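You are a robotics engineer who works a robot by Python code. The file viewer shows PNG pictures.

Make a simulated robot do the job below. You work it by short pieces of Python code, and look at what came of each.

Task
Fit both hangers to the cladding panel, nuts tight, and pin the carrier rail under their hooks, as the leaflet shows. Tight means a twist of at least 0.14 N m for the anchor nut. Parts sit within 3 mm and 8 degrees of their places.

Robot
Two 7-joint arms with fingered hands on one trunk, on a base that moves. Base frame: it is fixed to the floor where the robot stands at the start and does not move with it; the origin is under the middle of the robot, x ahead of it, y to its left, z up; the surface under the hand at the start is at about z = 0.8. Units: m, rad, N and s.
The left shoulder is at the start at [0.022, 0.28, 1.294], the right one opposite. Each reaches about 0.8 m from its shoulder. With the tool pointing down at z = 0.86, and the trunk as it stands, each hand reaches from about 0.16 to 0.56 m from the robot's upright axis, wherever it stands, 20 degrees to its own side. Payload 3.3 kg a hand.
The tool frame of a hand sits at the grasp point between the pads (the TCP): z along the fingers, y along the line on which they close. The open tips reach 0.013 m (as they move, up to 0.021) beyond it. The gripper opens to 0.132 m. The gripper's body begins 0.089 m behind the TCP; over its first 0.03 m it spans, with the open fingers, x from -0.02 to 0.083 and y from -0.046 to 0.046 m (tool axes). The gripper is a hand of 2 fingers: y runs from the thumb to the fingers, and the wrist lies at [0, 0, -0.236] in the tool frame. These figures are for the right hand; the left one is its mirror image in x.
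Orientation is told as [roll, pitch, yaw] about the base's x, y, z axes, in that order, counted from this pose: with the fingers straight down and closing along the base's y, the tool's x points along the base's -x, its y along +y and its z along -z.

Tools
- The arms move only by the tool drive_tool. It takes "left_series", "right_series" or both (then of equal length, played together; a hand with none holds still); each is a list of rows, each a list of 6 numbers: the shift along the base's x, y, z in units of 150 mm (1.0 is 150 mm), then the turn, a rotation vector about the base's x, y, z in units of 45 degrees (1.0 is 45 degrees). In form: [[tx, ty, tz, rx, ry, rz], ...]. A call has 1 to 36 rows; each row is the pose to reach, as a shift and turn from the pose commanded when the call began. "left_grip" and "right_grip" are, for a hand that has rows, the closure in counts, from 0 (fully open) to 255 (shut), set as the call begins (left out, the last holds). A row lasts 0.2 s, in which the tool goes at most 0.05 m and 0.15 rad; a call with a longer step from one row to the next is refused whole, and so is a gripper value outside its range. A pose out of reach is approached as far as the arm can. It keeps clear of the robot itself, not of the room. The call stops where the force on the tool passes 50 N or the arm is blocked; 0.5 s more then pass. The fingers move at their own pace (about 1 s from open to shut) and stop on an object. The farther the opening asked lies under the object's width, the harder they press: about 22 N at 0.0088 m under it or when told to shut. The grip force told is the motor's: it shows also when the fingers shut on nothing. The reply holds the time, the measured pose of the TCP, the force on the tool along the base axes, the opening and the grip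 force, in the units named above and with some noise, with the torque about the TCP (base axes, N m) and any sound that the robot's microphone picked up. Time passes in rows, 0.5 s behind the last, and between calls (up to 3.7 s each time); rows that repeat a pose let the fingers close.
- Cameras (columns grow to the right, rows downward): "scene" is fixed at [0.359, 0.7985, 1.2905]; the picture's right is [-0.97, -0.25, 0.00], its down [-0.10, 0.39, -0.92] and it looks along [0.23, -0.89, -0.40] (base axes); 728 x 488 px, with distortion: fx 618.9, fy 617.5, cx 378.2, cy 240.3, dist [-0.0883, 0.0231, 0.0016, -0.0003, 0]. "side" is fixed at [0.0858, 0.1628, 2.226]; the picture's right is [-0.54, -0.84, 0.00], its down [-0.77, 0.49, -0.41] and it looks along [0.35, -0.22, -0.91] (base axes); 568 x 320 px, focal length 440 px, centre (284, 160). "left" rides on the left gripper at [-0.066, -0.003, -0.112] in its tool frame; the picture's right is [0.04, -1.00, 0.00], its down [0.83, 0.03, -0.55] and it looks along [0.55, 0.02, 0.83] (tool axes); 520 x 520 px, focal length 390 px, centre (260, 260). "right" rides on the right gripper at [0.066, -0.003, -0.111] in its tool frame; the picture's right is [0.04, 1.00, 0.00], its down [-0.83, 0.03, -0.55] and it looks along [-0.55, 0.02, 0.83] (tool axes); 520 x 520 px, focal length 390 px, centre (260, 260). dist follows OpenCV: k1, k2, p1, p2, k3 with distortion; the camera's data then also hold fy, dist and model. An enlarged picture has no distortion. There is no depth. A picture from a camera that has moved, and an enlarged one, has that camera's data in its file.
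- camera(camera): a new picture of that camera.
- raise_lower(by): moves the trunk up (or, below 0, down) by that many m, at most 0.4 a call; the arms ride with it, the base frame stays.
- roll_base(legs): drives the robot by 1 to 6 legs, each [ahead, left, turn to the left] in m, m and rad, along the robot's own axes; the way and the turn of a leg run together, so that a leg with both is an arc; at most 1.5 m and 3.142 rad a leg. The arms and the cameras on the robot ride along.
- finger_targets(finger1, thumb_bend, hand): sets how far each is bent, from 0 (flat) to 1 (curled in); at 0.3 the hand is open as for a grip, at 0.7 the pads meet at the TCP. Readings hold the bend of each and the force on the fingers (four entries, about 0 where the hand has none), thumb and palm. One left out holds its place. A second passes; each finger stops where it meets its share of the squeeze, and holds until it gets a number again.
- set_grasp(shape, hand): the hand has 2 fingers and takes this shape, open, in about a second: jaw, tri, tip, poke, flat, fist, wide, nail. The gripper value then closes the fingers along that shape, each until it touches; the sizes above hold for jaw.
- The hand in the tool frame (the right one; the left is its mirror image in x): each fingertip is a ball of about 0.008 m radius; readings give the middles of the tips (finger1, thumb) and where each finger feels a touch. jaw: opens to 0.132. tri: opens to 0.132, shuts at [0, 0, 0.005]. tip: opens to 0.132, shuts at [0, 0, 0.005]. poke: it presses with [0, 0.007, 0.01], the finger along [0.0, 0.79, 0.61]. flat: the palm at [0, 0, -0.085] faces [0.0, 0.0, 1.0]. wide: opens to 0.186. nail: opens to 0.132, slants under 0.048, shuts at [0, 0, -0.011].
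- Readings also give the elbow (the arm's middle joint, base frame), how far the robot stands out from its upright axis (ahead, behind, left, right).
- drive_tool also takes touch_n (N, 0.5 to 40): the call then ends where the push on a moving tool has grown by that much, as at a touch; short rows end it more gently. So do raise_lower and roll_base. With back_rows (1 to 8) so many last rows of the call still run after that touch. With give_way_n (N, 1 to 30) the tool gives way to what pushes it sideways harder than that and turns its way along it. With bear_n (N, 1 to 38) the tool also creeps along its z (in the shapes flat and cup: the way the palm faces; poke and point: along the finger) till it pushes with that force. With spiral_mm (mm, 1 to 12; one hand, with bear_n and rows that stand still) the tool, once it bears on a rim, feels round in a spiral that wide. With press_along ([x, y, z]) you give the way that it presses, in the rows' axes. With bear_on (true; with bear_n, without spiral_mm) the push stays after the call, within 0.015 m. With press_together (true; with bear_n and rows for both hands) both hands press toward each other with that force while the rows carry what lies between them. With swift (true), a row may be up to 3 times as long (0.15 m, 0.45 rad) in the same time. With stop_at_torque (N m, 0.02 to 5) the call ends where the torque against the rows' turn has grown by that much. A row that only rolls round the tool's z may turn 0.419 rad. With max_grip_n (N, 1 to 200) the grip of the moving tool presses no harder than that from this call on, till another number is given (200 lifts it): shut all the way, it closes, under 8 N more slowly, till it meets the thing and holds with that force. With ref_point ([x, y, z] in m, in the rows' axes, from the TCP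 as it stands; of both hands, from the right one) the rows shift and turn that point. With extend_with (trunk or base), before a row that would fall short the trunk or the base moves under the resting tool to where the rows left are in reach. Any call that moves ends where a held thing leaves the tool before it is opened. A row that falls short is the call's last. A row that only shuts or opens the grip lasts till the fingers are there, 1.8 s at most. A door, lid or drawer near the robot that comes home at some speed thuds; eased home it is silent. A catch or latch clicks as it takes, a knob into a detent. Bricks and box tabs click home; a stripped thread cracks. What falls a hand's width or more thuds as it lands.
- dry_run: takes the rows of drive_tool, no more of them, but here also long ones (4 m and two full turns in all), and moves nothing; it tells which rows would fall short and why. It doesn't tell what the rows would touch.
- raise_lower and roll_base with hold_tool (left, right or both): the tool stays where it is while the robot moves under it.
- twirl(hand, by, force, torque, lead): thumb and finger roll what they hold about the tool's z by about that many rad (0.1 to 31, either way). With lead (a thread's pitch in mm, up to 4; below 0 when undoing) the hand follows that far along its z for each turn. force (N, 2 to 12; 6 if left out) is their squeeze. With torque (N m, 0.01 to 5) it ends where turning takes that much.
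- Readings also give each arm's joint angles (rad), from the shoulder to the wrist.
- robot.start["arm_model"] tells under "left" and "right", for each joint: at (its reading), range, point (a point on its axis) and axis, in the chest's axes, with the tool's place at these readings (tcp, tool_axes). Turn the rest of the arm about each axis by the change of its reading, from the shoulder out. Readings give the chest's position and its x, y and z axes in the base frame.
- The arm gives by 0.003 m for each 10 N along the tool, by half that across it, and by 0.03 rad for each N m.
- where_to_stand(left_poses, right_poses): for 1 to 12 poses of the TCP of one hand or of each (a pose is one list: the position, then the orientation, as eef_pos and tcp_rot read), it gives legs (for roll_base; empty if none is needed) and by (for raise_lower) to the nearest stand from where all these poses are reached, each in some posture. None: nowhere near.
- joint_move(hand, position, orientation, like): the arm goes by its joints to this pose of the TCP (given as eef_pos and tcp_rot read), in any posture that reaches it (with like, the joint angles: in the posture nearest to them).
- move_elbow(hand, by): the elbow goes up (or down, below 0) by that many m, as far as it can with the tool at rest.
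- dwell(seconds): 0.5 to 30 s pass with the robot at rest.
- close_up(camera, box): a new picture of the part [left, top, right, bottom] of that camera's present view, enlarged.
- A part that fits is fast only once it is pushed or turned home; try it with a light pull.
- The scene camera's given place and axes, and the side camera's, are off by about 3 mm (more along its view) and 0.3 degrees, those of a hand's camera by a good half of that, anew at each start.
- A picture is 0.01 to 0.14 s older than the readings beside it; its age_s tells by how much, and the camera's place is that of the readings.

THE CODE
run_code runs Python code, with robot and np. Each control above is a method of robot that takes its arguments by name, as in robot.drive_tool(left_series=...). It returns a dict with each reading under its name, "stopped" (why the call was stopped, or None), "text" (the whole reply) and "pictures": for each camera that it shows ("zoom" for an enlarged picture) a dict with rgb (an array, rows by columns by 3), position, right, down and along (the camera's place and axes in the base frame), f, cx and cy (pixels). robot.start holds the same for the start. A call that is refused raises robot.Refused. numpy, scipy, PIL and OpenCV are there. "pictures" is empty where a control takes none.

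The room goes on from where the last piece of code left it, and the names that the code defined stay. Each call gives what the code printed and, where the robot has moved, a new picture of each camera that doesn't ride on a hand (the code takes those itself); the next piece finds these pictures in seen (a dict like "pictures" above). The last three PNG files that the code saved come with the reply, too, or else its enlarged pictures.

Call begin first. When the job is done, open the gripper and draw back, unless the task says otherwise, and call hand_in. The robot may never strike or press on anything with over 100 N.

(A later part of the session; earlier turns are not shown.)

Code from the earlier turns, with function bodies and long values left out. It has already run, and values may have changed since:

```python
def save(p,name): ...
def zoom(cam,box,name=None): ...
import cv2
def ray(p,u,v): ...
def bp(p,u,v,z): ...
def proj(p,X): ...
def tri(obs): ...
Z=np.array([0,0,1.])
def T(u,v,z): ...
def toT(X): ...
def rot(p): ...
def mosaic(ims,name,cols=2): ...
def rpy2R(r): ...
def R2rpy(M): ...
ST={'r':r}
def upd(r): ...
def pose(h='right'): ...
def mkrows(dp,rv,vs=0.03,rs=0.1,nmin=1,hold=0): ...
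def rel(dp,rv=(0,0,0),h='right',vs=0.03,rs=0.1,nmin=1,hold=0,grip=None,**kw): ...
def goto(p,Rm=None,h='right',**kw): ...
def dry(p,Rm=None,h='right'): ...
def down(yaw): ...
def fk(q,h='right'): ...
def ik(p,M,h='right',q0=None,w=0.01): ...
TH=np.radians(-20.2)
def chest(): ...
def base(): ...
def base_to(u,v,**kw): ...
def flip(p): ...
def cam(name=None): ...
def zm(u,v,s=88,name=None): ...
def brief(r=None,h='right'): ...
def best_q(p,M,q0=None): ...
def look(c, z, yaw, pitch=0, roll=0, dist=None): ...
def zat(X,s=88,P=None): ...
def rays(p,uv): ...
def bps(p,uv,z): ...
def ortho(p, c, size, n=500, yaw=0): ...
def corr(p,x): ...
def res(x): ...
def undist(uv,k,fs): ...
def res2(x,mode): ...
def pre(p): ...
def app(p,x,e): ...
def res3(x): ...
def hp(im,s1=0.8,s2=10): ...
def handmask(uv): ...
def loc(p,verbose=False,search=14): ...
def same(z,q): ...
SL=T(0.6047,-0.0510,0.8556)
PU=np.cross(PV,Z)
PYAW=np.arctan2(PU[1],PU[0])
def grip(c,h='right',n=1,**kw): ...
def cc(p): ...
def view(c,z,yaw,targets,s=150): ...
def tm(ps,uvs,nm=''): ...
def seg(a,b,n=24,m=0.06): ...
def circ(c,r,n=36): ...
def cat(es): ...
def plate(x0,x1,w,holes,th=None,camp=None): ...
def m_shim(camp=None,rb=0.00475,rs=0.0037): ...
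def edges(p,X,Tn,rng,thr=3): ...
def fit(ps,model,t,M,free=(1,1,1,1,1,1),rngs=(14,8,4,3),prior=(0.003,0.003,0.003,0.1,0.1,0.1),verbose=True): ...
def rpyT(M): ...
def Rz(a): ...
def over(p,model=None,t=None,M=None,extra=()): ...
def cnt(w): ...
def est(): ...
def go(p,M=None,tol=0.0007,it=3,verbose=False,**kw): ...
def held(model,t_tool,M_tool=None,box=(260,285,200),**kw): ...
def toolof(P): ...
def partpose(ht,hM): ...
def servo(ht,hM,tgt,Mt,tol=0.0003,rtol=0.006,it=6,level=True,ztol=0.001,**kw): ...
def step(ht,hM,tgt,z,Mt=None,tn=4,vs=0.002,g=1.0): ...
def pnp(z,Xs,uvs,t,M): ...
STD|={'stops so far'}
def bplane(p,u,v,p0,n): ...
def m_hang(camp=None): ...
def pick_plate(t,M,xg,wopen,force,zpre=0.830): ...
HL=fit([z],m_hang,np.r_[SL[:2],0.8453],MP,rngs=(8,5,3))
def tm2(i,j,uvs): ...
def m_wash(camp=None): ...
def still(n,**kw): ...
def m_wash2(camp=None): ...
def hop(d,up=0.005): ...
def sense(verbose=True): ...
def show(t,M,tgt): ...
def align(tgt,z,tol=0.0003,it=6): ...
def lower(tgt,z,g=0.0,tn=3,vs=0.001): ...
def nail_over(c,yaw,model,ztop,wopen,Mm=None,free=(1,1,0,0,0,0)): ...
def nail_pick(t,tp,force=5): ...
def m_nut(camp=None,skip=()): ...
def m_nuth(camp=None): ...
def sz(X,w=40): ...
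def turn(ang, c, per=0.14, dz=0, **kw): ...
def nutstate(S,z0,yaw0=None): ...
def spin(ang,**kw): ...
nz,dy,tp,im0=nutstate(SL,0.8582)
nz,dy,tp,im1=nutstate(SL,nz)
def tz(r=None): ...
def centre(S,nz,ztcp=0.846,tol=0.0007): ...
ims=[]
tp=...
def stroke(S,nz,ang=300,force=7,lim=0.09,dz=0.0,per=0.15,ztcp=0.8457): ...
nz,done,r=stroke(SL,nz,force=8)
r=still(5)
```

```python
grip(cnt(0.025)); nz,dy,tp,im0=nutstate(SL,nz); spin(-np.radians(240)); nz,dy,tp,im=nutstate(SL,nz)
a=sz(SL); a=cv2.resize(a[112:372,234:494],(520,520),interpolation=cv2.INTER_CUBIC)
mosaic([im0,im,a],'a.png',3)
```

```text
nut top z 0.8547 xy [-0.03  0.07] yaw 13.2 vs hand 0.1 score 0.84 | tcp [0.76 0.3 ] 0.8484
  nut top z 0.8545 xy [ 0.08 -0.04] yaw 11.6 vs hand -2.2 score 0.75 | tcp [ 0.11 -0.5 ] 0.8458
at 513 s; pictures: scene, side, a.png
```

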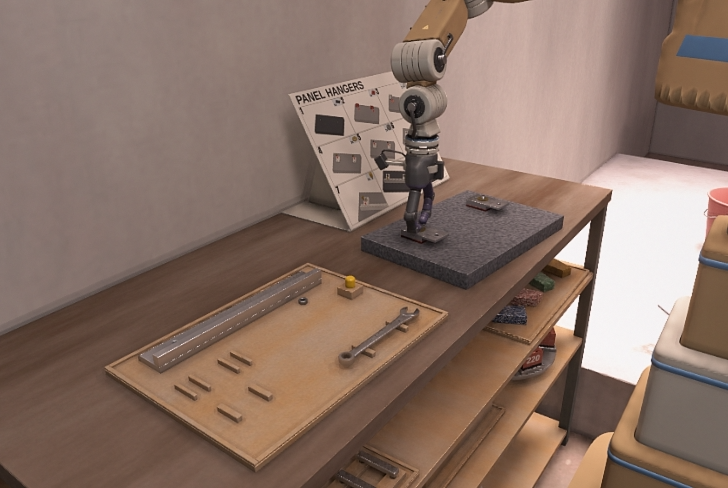

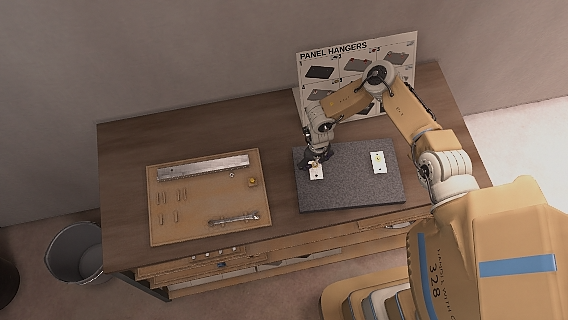

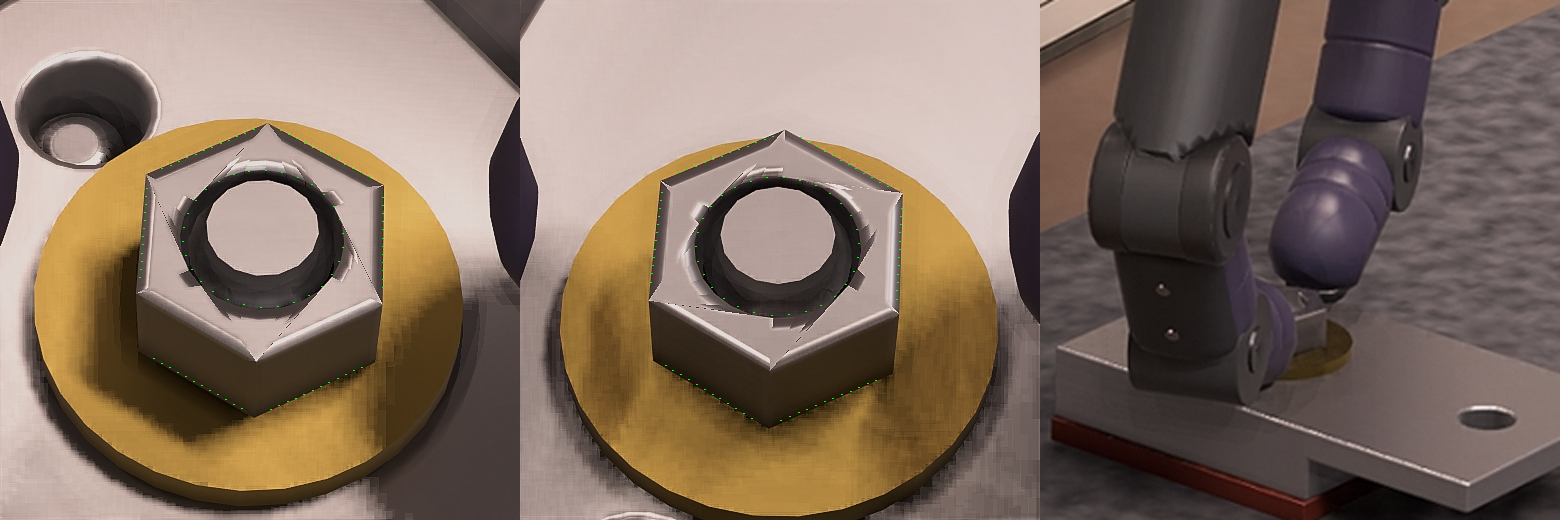

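```python
nz,im=centre(SL,nz,0.8452)
r=grip(255,max_grip_n=6); brief(r)
r=still(5,bear_n=6); brief(r); print(r['right_finger forces'],r['right_touch'])
r=still(6,bear_n=8,right_grip=255,max_grip_n=22); brief(r); print(r['right_finger forces'],r['right_touch'],r['right_fingertips'])
def tq(n=6):
    v=[]
    for i in range(n): r=upd(robot.dwell(seconds=0.5)); v.append(np.r_[r['right_ft_torque'],toT(np.array(r['right_wrist_force']))])
    return np.mean(v,0)
print(tq(), [k for k in ST['r'] if 'mean' in k])
mosaic([zm(260,280,120)['rgb'],sz(SL)],'a.png')
```

```text
nut top z 0.8545 xy [ 0.08 -0.03] yaw 11.3 vs hand -2.6 score 0.75 | tcp [ 0.11 -0.5 ] 0.8458
  nut top z 0.8545 xy [0.07 0.02] yaw 13.3 vs hand 2.1 score 0.76 | tcp [-0.27  0.32] 0.8454
  nut top z 0.8545 xy [0.07 0.01] yaw 14.1 vs hand 0.9 score 0.73 | tcp [-0.15 -0.78] 0.8457
  nut top z 0.8544 xy [ 0.07 -0.01] yaw 11.2 vs hand -2.0 score 0.76 | tcp [0.35 0.58] 0.845
t 516.2 T [ 0.6048 -0.0502  0.8448] rot [  0.06   0.17 193.29] F [ 0.1 -1.7 -0.1] Tq [0.03, 0.01, 0.04] w 0.0104 gf 6.2 stop None
t 517.4 T [ 0.6054 -0.0517  0.8432] rot [ -0.06   0.17 193.29] F [ 0.8 -2.6  7. ] Tq [0.03, 0.0, 0.0] w 0.0108 gf 6.4 stop None
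[9.3, 0.0, 0.0, 0.0, 5.5, 0.0] [[0.0003, 0.0078, -0.008], [0.0, -0.0072, -0.0106]]
t 518.7 T [ 0.6054 -0.0517  0.8434] rot [  0.06   0.17 193.29] F [ 1.2 -2.4  7.4] Tq [-0.02, 0.0, 0.0] w 0.0092 gf 21.8 stop None
[22.8, 0.0, 0.1, 0.0, 18.4, 0.0] [[0.001, 0.0066, -0.0051], [-0.0012, -0.0068, -0.0072]] [[0.0003, 0.0112, -0.0122], [0.0001, -0.0114, -0.013]]
[-0.0383  0.005  -0.0267  0.3412 -2.858   7.8   ] ['left_mean force', 'right_mean force']
at 522 s; pictures: scene, side, a.png
```

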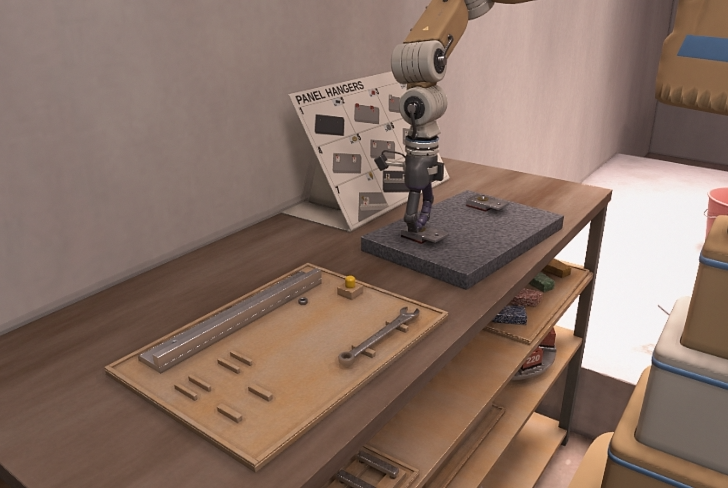

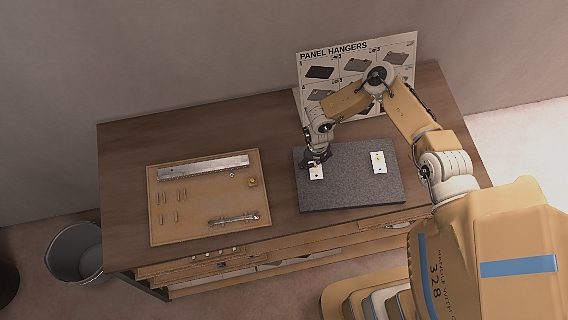

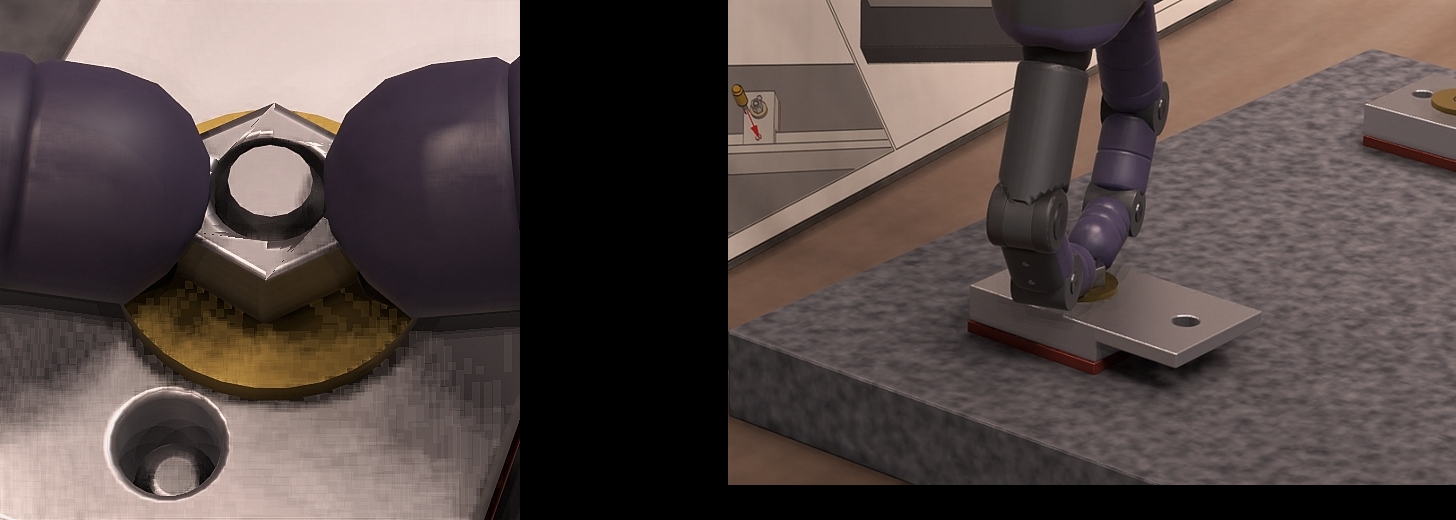

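```python
def nutyaw(S,nz,y0):
    P=loc(cam()); z=same(zm(262,265,88),P); tp,tR=toolof(P); ty=R2rpy(tR)[2]
    k=np.round((ty-y0)/(np.pi/3)); y=y0+k*np.pi/3
    t,M=fit([z],m_nuth,np.r_[S[:2],nz],Rz(y),free=(1,1,1,0,0,1),prior=(0.0002,0.0002,0.001,1,1,0.3),rngs=(14,8,4,3),verbose=False)
    return np.arctan2(M[1,0],M[0,0])-k*np.pi/3+0,ty,over(z,m_nuth,t,M)
def wrap(a): return (a+np.pi)%(2*np.pi)-np.pi
ny,ty0,im=nutyaw(SL,nz,TH+np.radians(11.2)); ny0=ny; ims=[im]
for i in range(8):
    r=upd(robot.drive_tool(right_series=[[0,0,0,0,0,float(-np.radians(5)*k/2/(np.pi/4))] for k in (1,2)],stop_at_torque=0.15))
    m=tq(5); ny,ty,im=nutyaw(SL,nz,ny); ims.append(im)
    print('hand',np.degrees(wrap(ty0-ty)).round(1),'nut',np.degrees((ny0-ny+np.pi/6)%(np.pi/3)-np.pi/6).round(1),'Tz',m[2].round(3),'F',m[3:].round(1),'w',ST['r']['right_width'],ST['r']['right_grasp_force'],r['stopped'])
    if m[2]>0.21 or r['stopped']: break
mosaic(ims[-6:],'a.png',3)
```

```text
hand 4.3 nut 2.3 Tz 0.12 F [-1.  -1.3  3.6] w 0.0075 21.9 stopped in row 2 (right hand): the torque grew by the amount asked; the commanded pose is now the measured one
at 525 s; pictures: scene, side, a.png
```

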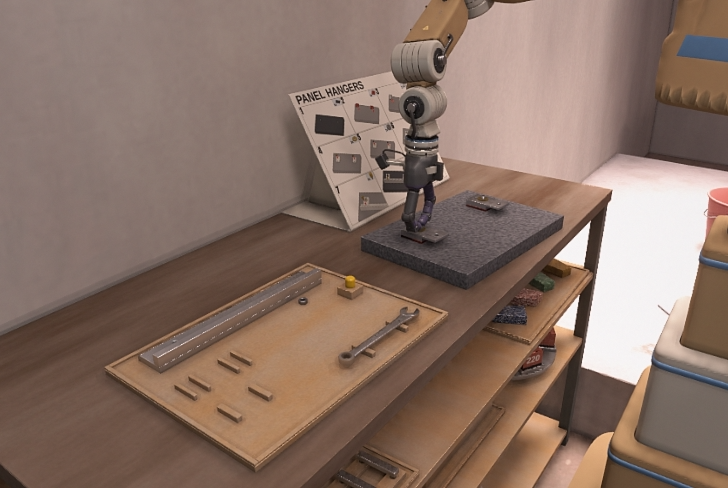

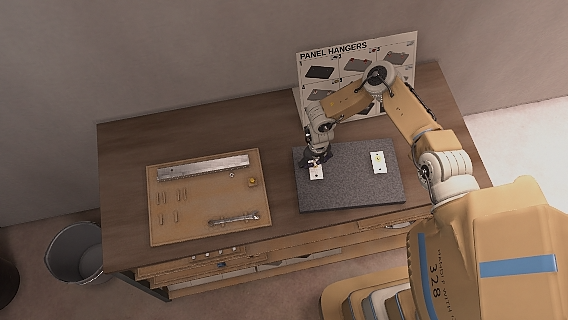

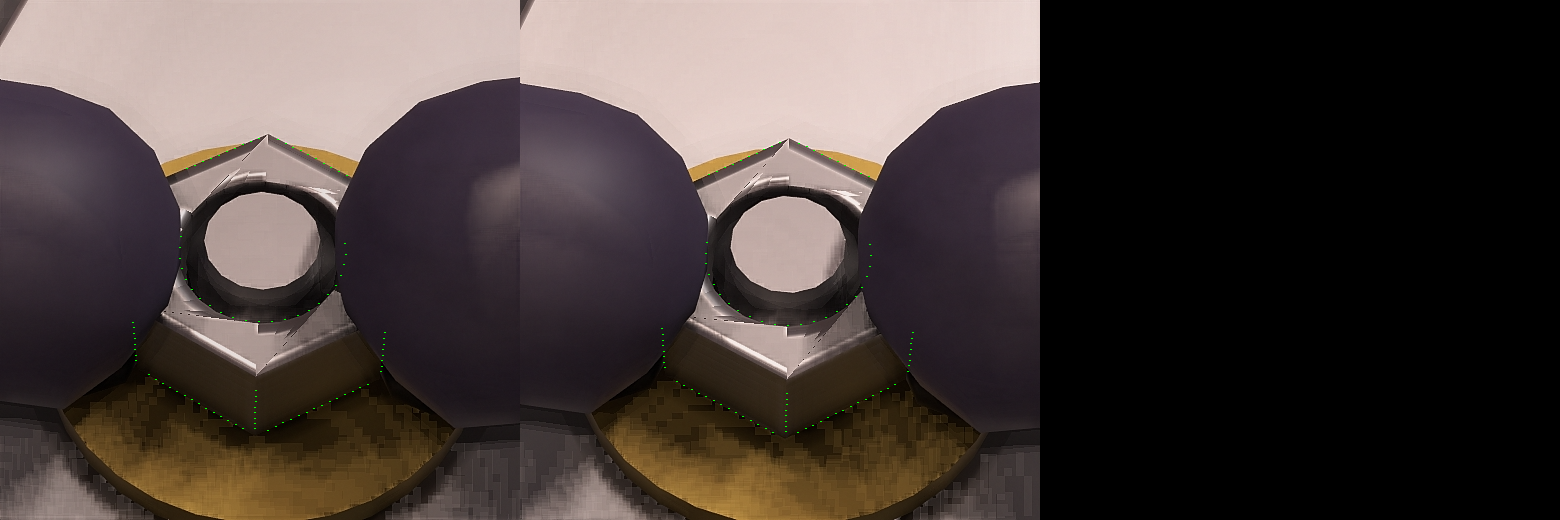

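```python
def tstep(S,deg,**kw):
    global ny
    r=upd(robot.drive_tool(right_series=[[0,0,0,0,0,float(-np.radians(deg)*k/2/(np.pi/4))] for k in (1,2)],**kw)); t1=r['right_ft_torque'][2]
    m=tq(5); ny,ty,im=nutyaw(S,nz,ny)
    print('hand',np.degrees(wrap(ty0-ty)).round(1),'nut',np.degrees(ny0-ny).round(1),'Tz',t1,m[2].round(3),'F',m[3:].round(1),'w',ST['r']['right_width'],ST['r']['right_grasp_force'],r['stopped'],[l for l in r['text'].split('\n') if 'sound' in l or 'heard' in l])
    return m[2],im,r
def nutyaw(S,nz,y0):
    P=loc(cam()); z=same(zm(262,265,88),P); tp,tR=toolof(P); ty=R2rpy(tR)[2]
    k=np.round((ty-y0)/(np.pi/3)); y=y0+k*np.pi/3
    t,M=fit([z],m_nuth,np.r_[S[:2],nz],Rz(y),free=(1,1,1,0,0,1),prior=(0.0002,0.0002,0.001,1,1,0.3),rngs=(14,8,4,3),verbose=False)
    return y0+wrap(np.arctan2(M[1,0],M[0,0])-y),ty,over(z,m_nuth,t,M)
ny0=(ny0-TH)%(np.pi/3)+TH; ny=ny0-np.radians(2.3)
ims=[]
for i in range(8):
    m,im,r=tstep(SL,3); ims.append(im)
    if m>0.21 or r['stopped']: break
mosaic(ims[-6:],'a.png',3)
```

```text
hand 6.8 nut 4.2 Tz 0.15 0.128 F [ 0.2 -3.   4.8] w 0.0076 21.5 None []
hand 9.9 nut 6.8 Tz 0.15 0.16 F [ 0.2 -2.8  4.6] w 0.0075 21.8 None []
hand 12.8 nut 9.5 Tz 0.17 0.14 F [ 0.5 -3.7  2.2] w 0.0075 22.6 None []
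hand 15.9 nut 11.8 Tz 0.19 0.178 F [ 0.1 -3.4  4.6] w 0.0076 22.0 None []
hand 18.8 nut 14.4 Tz 0.17 0.182 F [ 0.1 -3.   5. ] w 0.0076 21.9 None []
hand 21.7 nut 17.4 Tz 0.2 0.138 F [ 0.8 -3.8  5. ] w 0.008 21.8 None []
hand 24.8 nut 18.2 Tz 0.2 0.2 F [-0.  -3.4  5.2] w 0.008 22.9 None []
hand 27.9 nut 20.6 Tz 0.2 0.17 F [-1.6 -3.8  4.5] w 0.008 21.6 None []
at 551 s; pictures: scene, side, a.png
```

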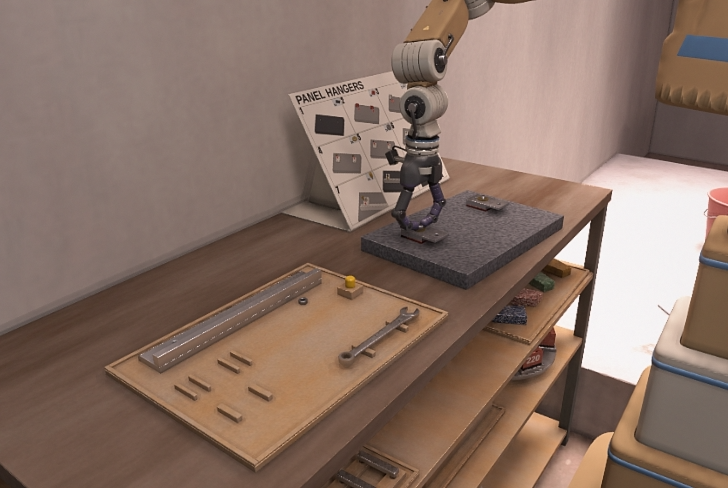

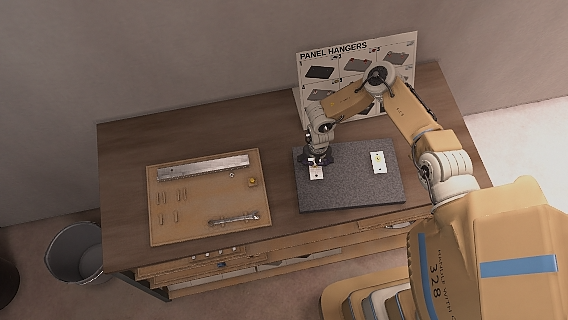

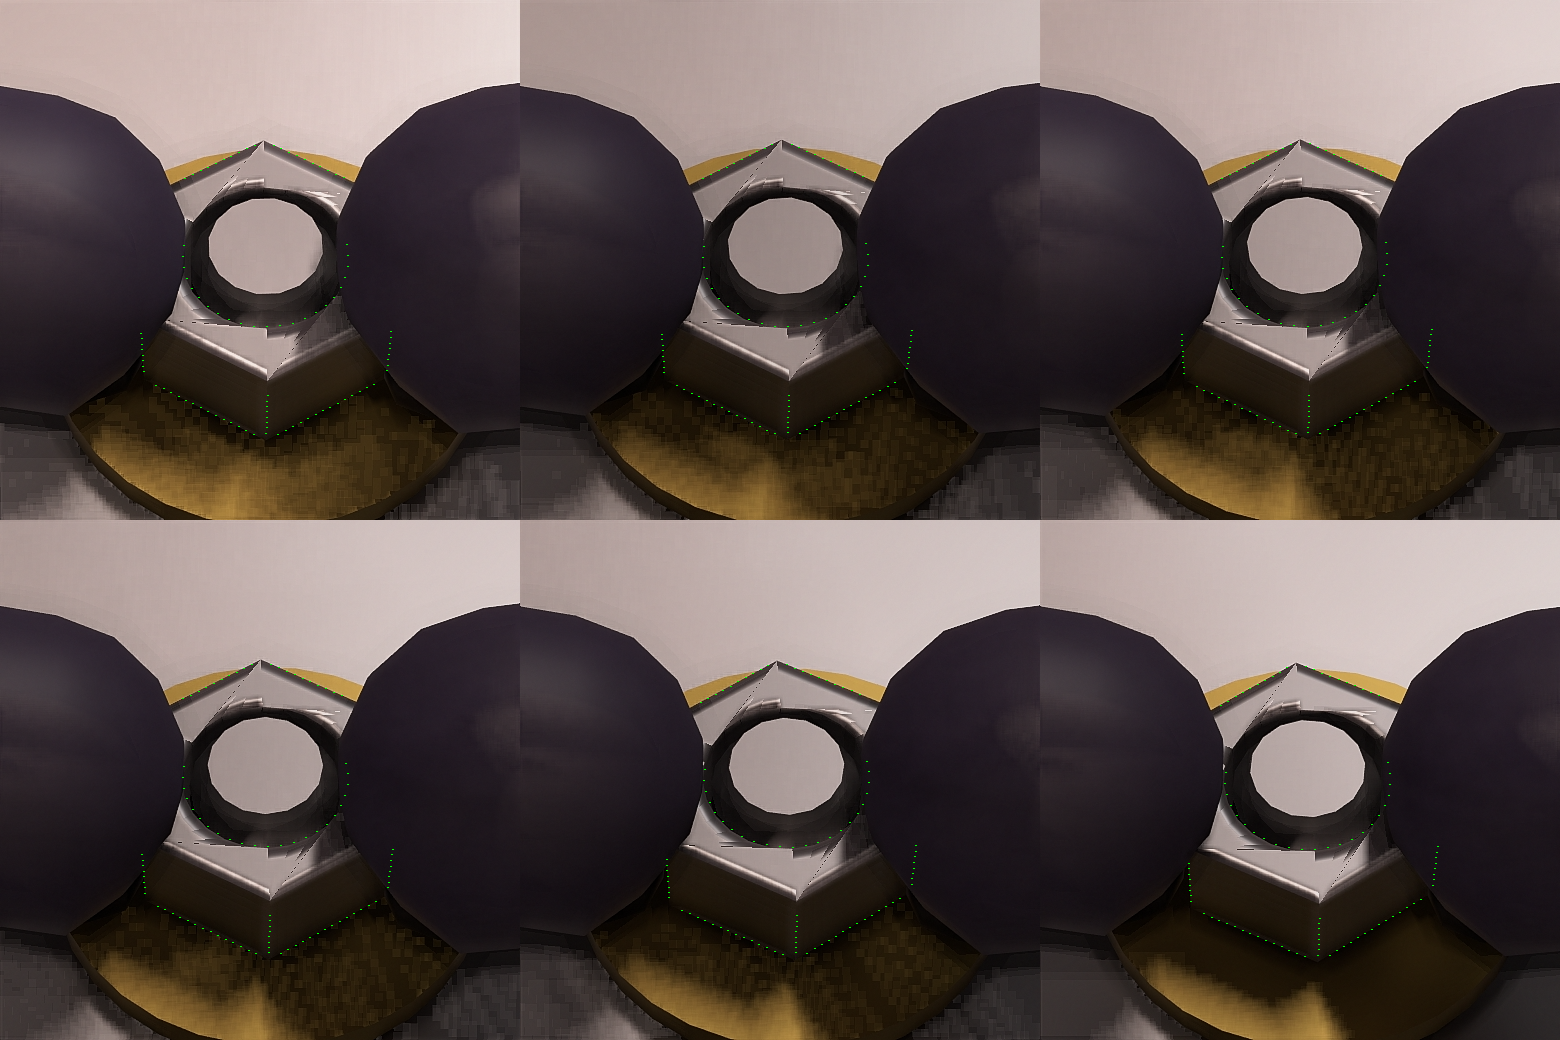

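```python
ims=[];ms=[]
for i in range(8):
    m,im,r=tstep(SL,3); ims.append(im); ms.append(m)
    lag=np.degrees(wrap(ty0-R2rpy(pose()[1])[2])-(ny0-ny))
    if np.mean(ms[-2:])>0.235 or r['stopped'] or lag>16: break
print(ST['r']['right_touch'],ST['r']['right_finger forces'])
mosaic(ims[-3:],'a.png',3)
```

```text
hand 31.0 nut 23.6 Tz 0.03 0.11 F [-2.2 -2.4  2.8] w 0.0079 21.5 None []
hand 34.0 nut 26.7 Tz 0.08 0.128 F [-1.6 -4.3  2.6] w 0.0079 22.2 None []
hand 36.9 nut 29.1 Tz 0.15 0.154 F [-1.7 -4.4  5.1] w 0.0081 22.2 None []
hand 39.9 nut 30.1 Tz 0.16 0.196 F [-1.2 -4.6  5. ] w 0.0082 21.5 None []
hand 42.7 nut 30.1 Tz 0.17 0.186 F [-1.1 -4.1  5. ] w 0.0082 22.1 None []
hand 46.1 nut 29.9 Tz 0.2 0.194 F [ 0.7 -4.9  2.8] w 0.0081 22.2 None []
[[-0.0029, 0.0064, -0.0049], [0.0008, -0.0069, -0.006]] [22.3, 0.1, 0.0, 0.0, 19.3, 0.0]
at 570 s; pictures: scene, side, a.png
```

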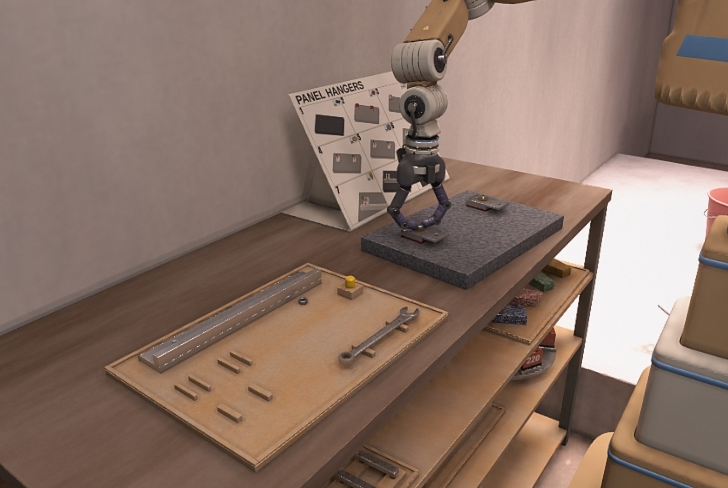

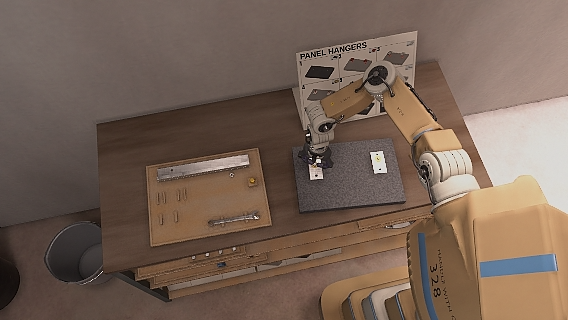

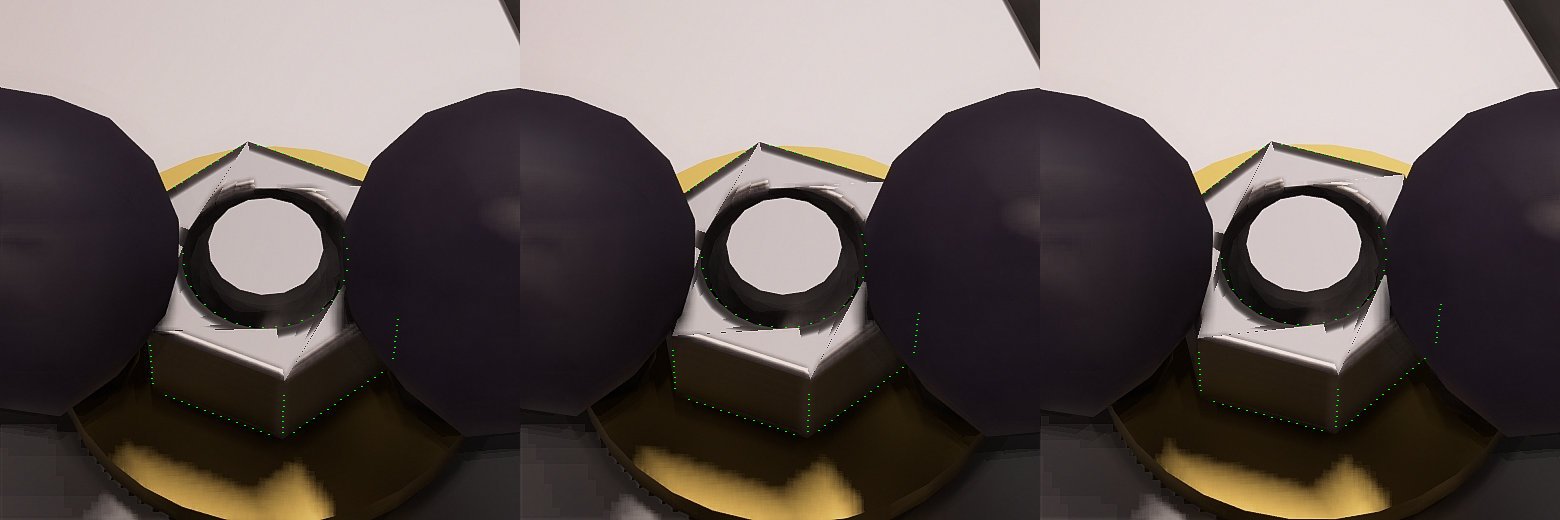

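```python
LOG=[]
_upd=upd
def upd(r):
    if 'right_eef_pos' in r: ST['r']=r
    ex=[l for l in r['text'].split('\n') if l.split(':')[0] not in STD and not l.startswith('stopped in row')]
    if ex: LOG.append((r.get('clock'),ex)); print('  NOTE',r.get('clock'),ex)
    return r
spin(-np.radians(6)); r=grip(cnt(0.022)); rel(Z*0.002)
print('zero',tq(16))
nz,im0=centre(SL,nz,0.8452)
r=grip(255,max_grip_n=22); r=still(4); brief(r); print(r['right_finger forces'],r['right_touch'],r['right_fingertips'])
P=loc(cam()); print('tcp z',toolof(P)[0][2],tq(8))
ny,ty0,im=nutyaw(SL,nz,ny); print('nut since seat',np.degrees(ny0-ny)); ims=[im]
for i in range(6):
    m,im,r=tstep(SL,3); ims.append(im); print('    ',r['right_touch'])
    if m>0.26: break
mosaic([im0]+ims[-2:],'a.png',3)
```

```text
zero [ 0.0025 -0.0044 -0.0075 -0.0757 -0.1744 -0.1375]
  nut top z 0.8544 xy [ 0.07 -0.01] yaw 43.4 vs hand 10.7 score 0.82 | tcp [2.06 0.36] 0.846
  nut top z 0.8544 xy [ 0.07 -0.06] yaw 43.3 vs hand -0.4 score 0.75 | tcp [-0.76  0.05] 0.8446
  nut top z 0.8544 xy [ 0.07 -0.02] yaw 43.3 vs hand -0.3 score 0.83 | tcp [0.02 0.35] 0.8452
t 584.5 T [ 0.6063 -0.051   0.8449] rot [ -0.17   0.11 163.67] F [-0.9 -3.1  1.7] Tq [-0.02, -0.03, 0.04] w 0.0074 gf 21.8 stop None
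[19.0, 0.1, 0.1, 0.0, 16.8, 0.1] [[-0.0003, 0.0057, -0.0041], [0.0003, -0.0071, -0.006]] [[0.0001, 0.0114, -0.0115], [0.0001, -0.0114, -0.011]]
tcp z 0.8455297714062495 [-0.0013 -0.     -0.0075 -0.4516 -2.2839  0.275 ]
nut since seat 29.119914455027633
hand 2.8 nut 30.2 Tz 0.14 0.132 F [ 0.1 -2.8  0.1] w 0.0068 21.5 None []
     [[-0.0023, 0.0071, -0.005], [0.0019, -0.0073, -0.0067]]
hand 5.6 nut 32.2 Tz 0.16 0.156 F [-2.1  0.1  1.9] w 0.0068 22.2 None []
     [[-0.0018, 0.0071, -0.0054], [0.0025, -0.0071, -0.0061]]
hand 8.7 nut 35.3 Tz 0.13 0.162 F [ 2.6 -0.1  2.2] w 0.0068 21.9 None []
     [[-0.0032, 0.0064, -0.0044], [0.0022, -0.0067, -0.0058]]
hand 11.8 nut 37.6 Tz 0.14 0.166 F [2.8 0.  2. ] w 0.0068 22.0 None []
     [[-0.0032, 0.0064, -0.0053], [0.0024, -0.0062, -0.0059]]
hand 14.7 nut 40.3 Tz 0.14 0.168 F [-1.2  1.4  2. ] w 0.0067 21.4 None []
     [[-0.0027, 0.0059, -0.005], [0.0026, -0.0069, -0.0052]]
hand 17.7 nut 43.0 Tz 0.14 0.172 F [-0.4 -0.4  2.6] w 0.0069 22.2 None []
     [[-0.0028, 0.0059, -0.0054], [0.0023, -0.0065, -0.0053]]
at 608 s; pictures: scene, side, a.png
```

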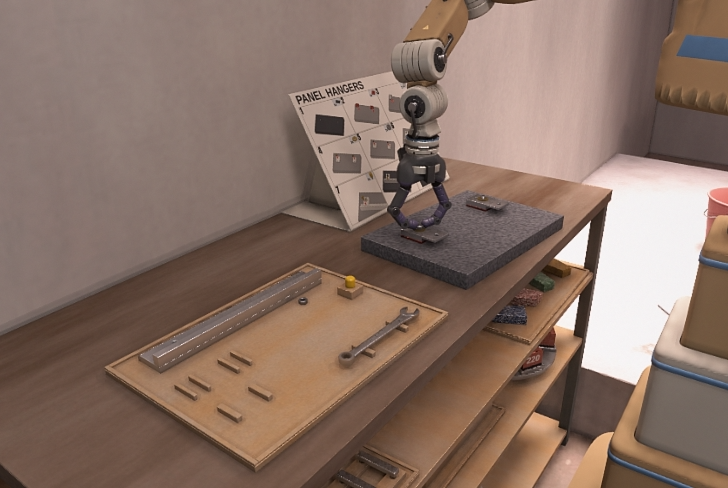

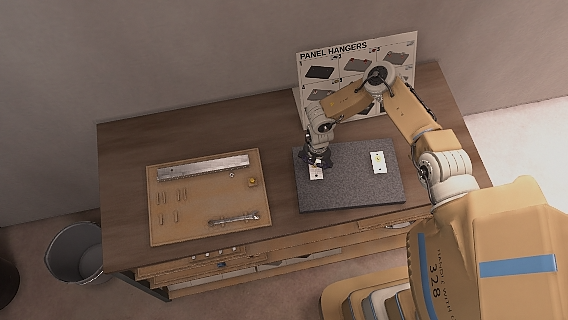

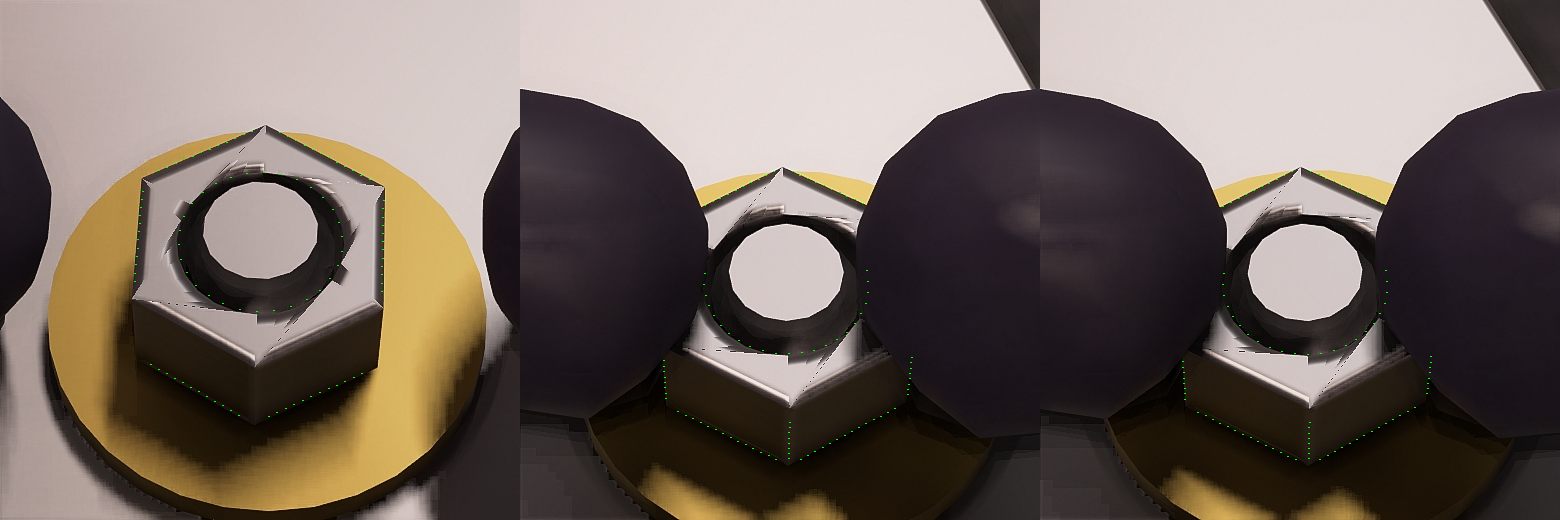

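```python
ims=[];ms=[];lag0=None
for i in range(12):
    m,im,r=tstep(SL,4); ims.append(im); ms.append(m)
    lag=np.degrees(wrap(ty0-R2rpy(pose()[1])[2])-(ny0-ny)); lag0=lag if lag0 is None else lag0
    if np.mean(ms[-2:])>0.225 or r['stopped'] or lag-lag0>9: break
print(ST['r']['right_touch'],ST['r']['right_finger forces'])
mosaic(ims[-3:],'a.png',3)
```

```text
hand 21.7 nut 46.6 Tz 0.17 0.17 F [2.4 0.1 2.2] w 0.0069 21.9 None []
hand 25.8 nut 47.8 Tz 0.19 0.186 F [ 0.8 -0.9  3.2] w 0.0069 22.1 None []
hand 29.7 nut 49.6 Tz 0.19 0.19 F [0.8 1.7 2.1] w 0.0069 22.4 None []
hand 33.7 nut 51.4 Tz 0.17 0.194 F [-1.6  1.   1.9] w 0.0069 22.1 None []
hand 37.6 nut 53.3 Tz 0.21 0.196 F [-1.1 -0.5  2.8] w 0.0073 22.5 None []
[[-0.0022, 0.0059, -0.0039], [0.0021, -0.008, -0.0053]] [21.1, 0.0, 0.0, 0.0, 20.3, 0.1]
at 624 s; pictures: scene, side, a.png
```

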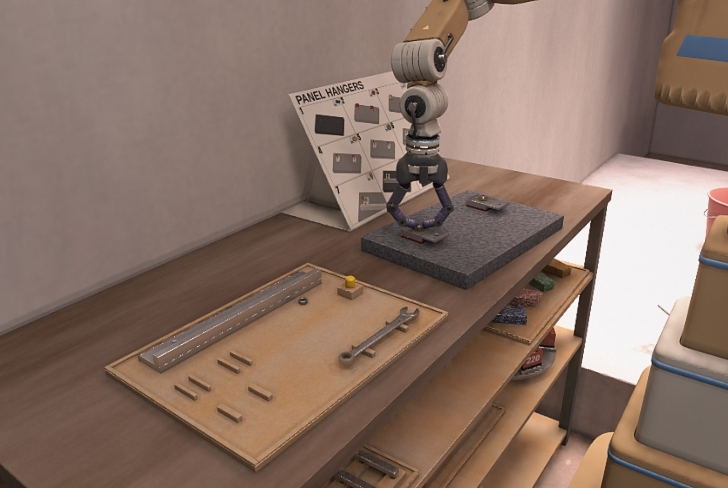

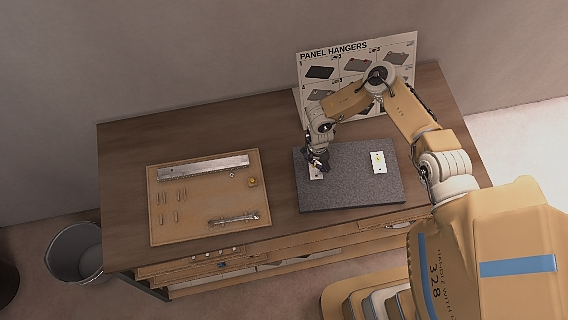

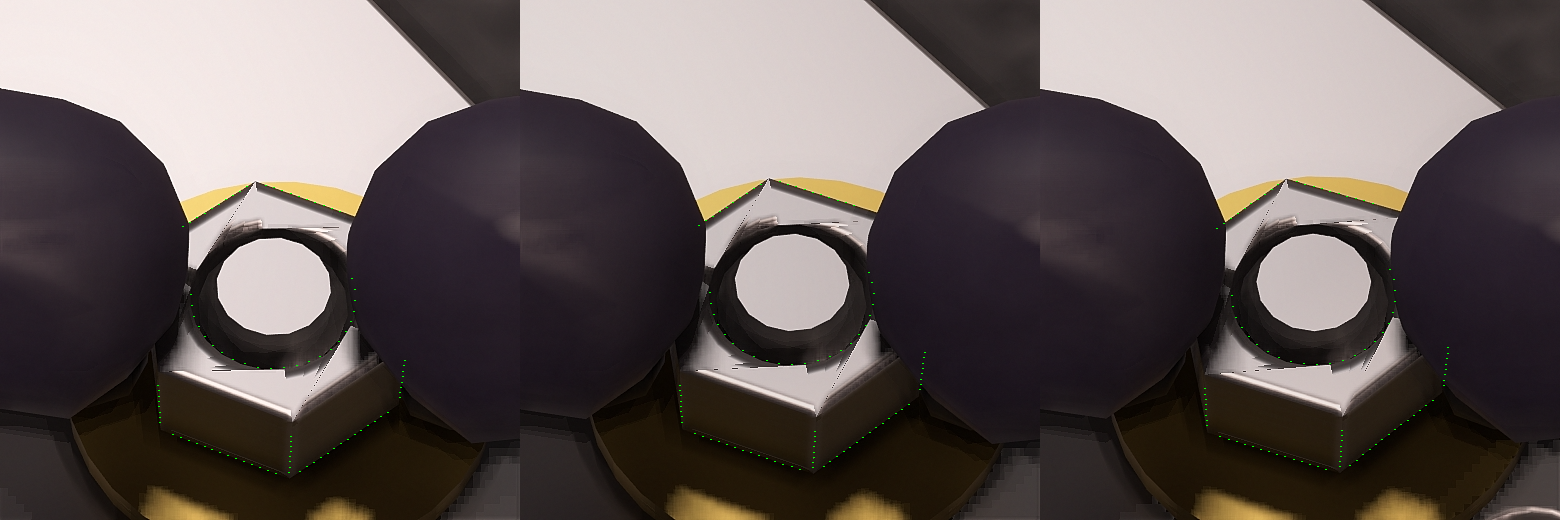

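```python
def tighten(S,nsteps=8,deg=4,goal=0.225):
    global ny,ty0,nz
    nz,im0=centre(S,nz,0.8452)
    r=grip(255,max_grip_n=22); r=still(3); print(r['right_finger forces'],r['right_touch'])
    ny,ty0,im=nutyaw(S,nz,ny); n0=ny; ms=[]
    for i in range(nsteps):
        m,im,r=tstep(S,deg); ms.append(m)
        lag=np.degrees(wrap(ty0-R2rpy(pose()[1])[2])-(n0-ny))
        if np.mean(ms[-2:])>goal or r['stopped'] or lag>13: break
    spin(-np.radians(4)); grip(cnt(0.022)); rel(Z*0.002)
    return ms
spin(-np.radians(4)); r=grip(cnt(0.022)); rel(Z*0.002)
ms=tighten(SL)
nz,dy,tp,im=nutstate(SL,nz); NL=(nz,dy)
rel(Z*0.025,vs=0.01); goto(np.r_[SL[:2],0.875]-PU*0.015,down(PYAW))
P=loc(cam()); uv=proj(P,np.r_[SL[:2],0.845]-PU*0.012); z=same(zm(uv[0],uv[1],260),P)
HL=fit([z],m_hang,*HL,free=(1,1,0,0,0,1),rngs=(8,5,3))
mosaic([im,over(z,m_hang,*HL),sz(SL)[:,104:-104]],'a.png',3)
```

```text
nut top z 0.8543 xy [0.07 0.01] yaw 20.5 vs hand 10.9 score 0.84 | tcp [-0.02  0.05] 0.847
  nut top z 0.8543 xy [ 0.06 -0.03] yaw 21.0 vs hand 0.2 score 0.76 | tcp [ 0.07 -0.15] 0.8453
[18.0, 0.1, 0.1, 0.0, 17.3, 0.0] [[-0.0003, 0.0066, -0.005], [0.0004, -0.0069, -0.0053]]
hand 3.7 nut 54.0 Tz 0.14 0.16 F [-0.2 -2.7  2.1] w 0.0074 22.4 None []
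hand 7.8 nut 54.8 Tz 0.2 0.142 F [-0.8 -2.2  2.8] w 0.0074 22.3 None []
hand 11.8 nut 55.0 Tz 0.21 0.214 F [-0.9 -0.8  3.1] w 0.0074 22.0 None []
hand 15.8 nut 54.9 Tz 0.2 0.176 F [-1.7  0.6  2.1] w 0.0073 22.4 None []
  nut top z 0.8543 xy [0.06 0.  ] yaw 19.0 vs hand 10.6 score 0.82 | tcp [-0.23 -0.26] 0.8479
fit n 187 med 0.56 inl 0.67 T [ 0.6042 -0.0514  0.8453] rpy [ 0.49 -0.77 -6.99]
at 651 s; pictures: scene, side, a.png
```

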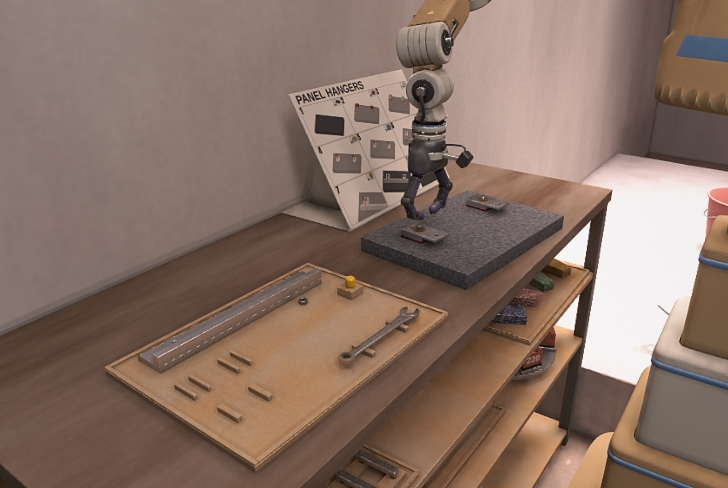

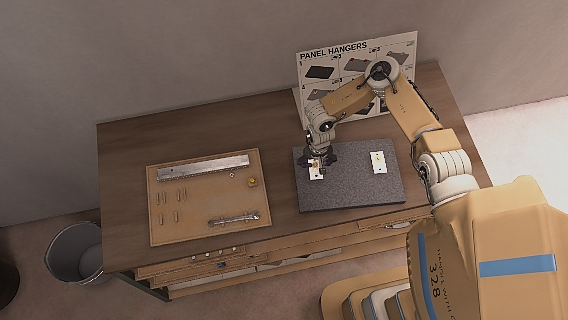

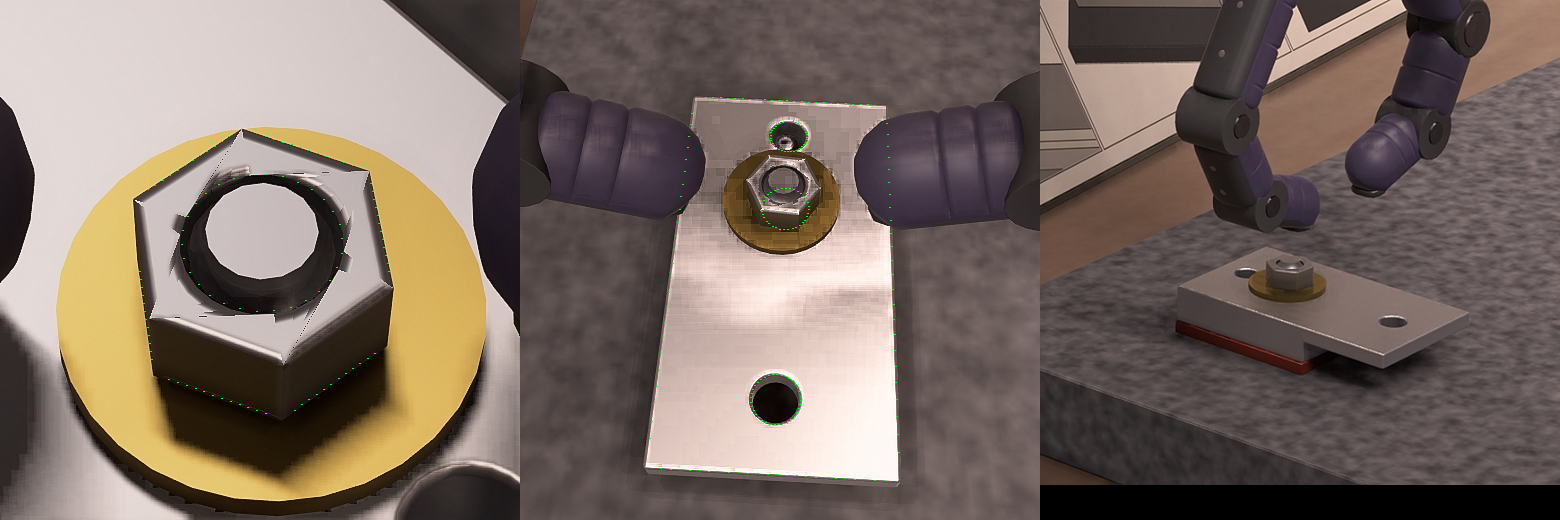

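```python
goto(T(0.58,-0.04,0.92),down(TH)); upd(robot.set_grasp(shape='jaw',hand='right'))
base_to(0.06,0.0); brief()
re=T(0.675,0.175,0.82)
VR=[view(re,0.90,yaw,[re],220) for yaw in (0,90,150)]
goto(T(0.6,0.25,0.92),down(TH)); base_to(0.06,0.24)
le=T(0.685,0.47,0.82)
VL=[view(le,0.90,yaw,[le],220) for yaw in (150,-45,0)]
mosaic([v[1][0]['rgb'] for v in VR+VL if v],'a.png',3)
```

```text
base [ 0.0586  0.0078 90.5019] None
t 655.6 T [0.5926 0.2375 0.9201] rot [ 0.06 -0.06 -0.14] F [ 0.5  0.1 -0.2] Tq [0.0, -0.04, -0.01] w 0.1314 gf 0.1 stop None
base [ 0.0628  0.2358 90.5592] None
skip right hand would fall short: row 21, 22, 23, 24, 25, 26, 27, 28, 29 (row 21: joint 3, 7 at its end (1 is at the shoulder); short by 0.001 m and 0.052 rad; another posture of the arm reaches the last p
at 683 s; pictures: scene, side, a.png
```

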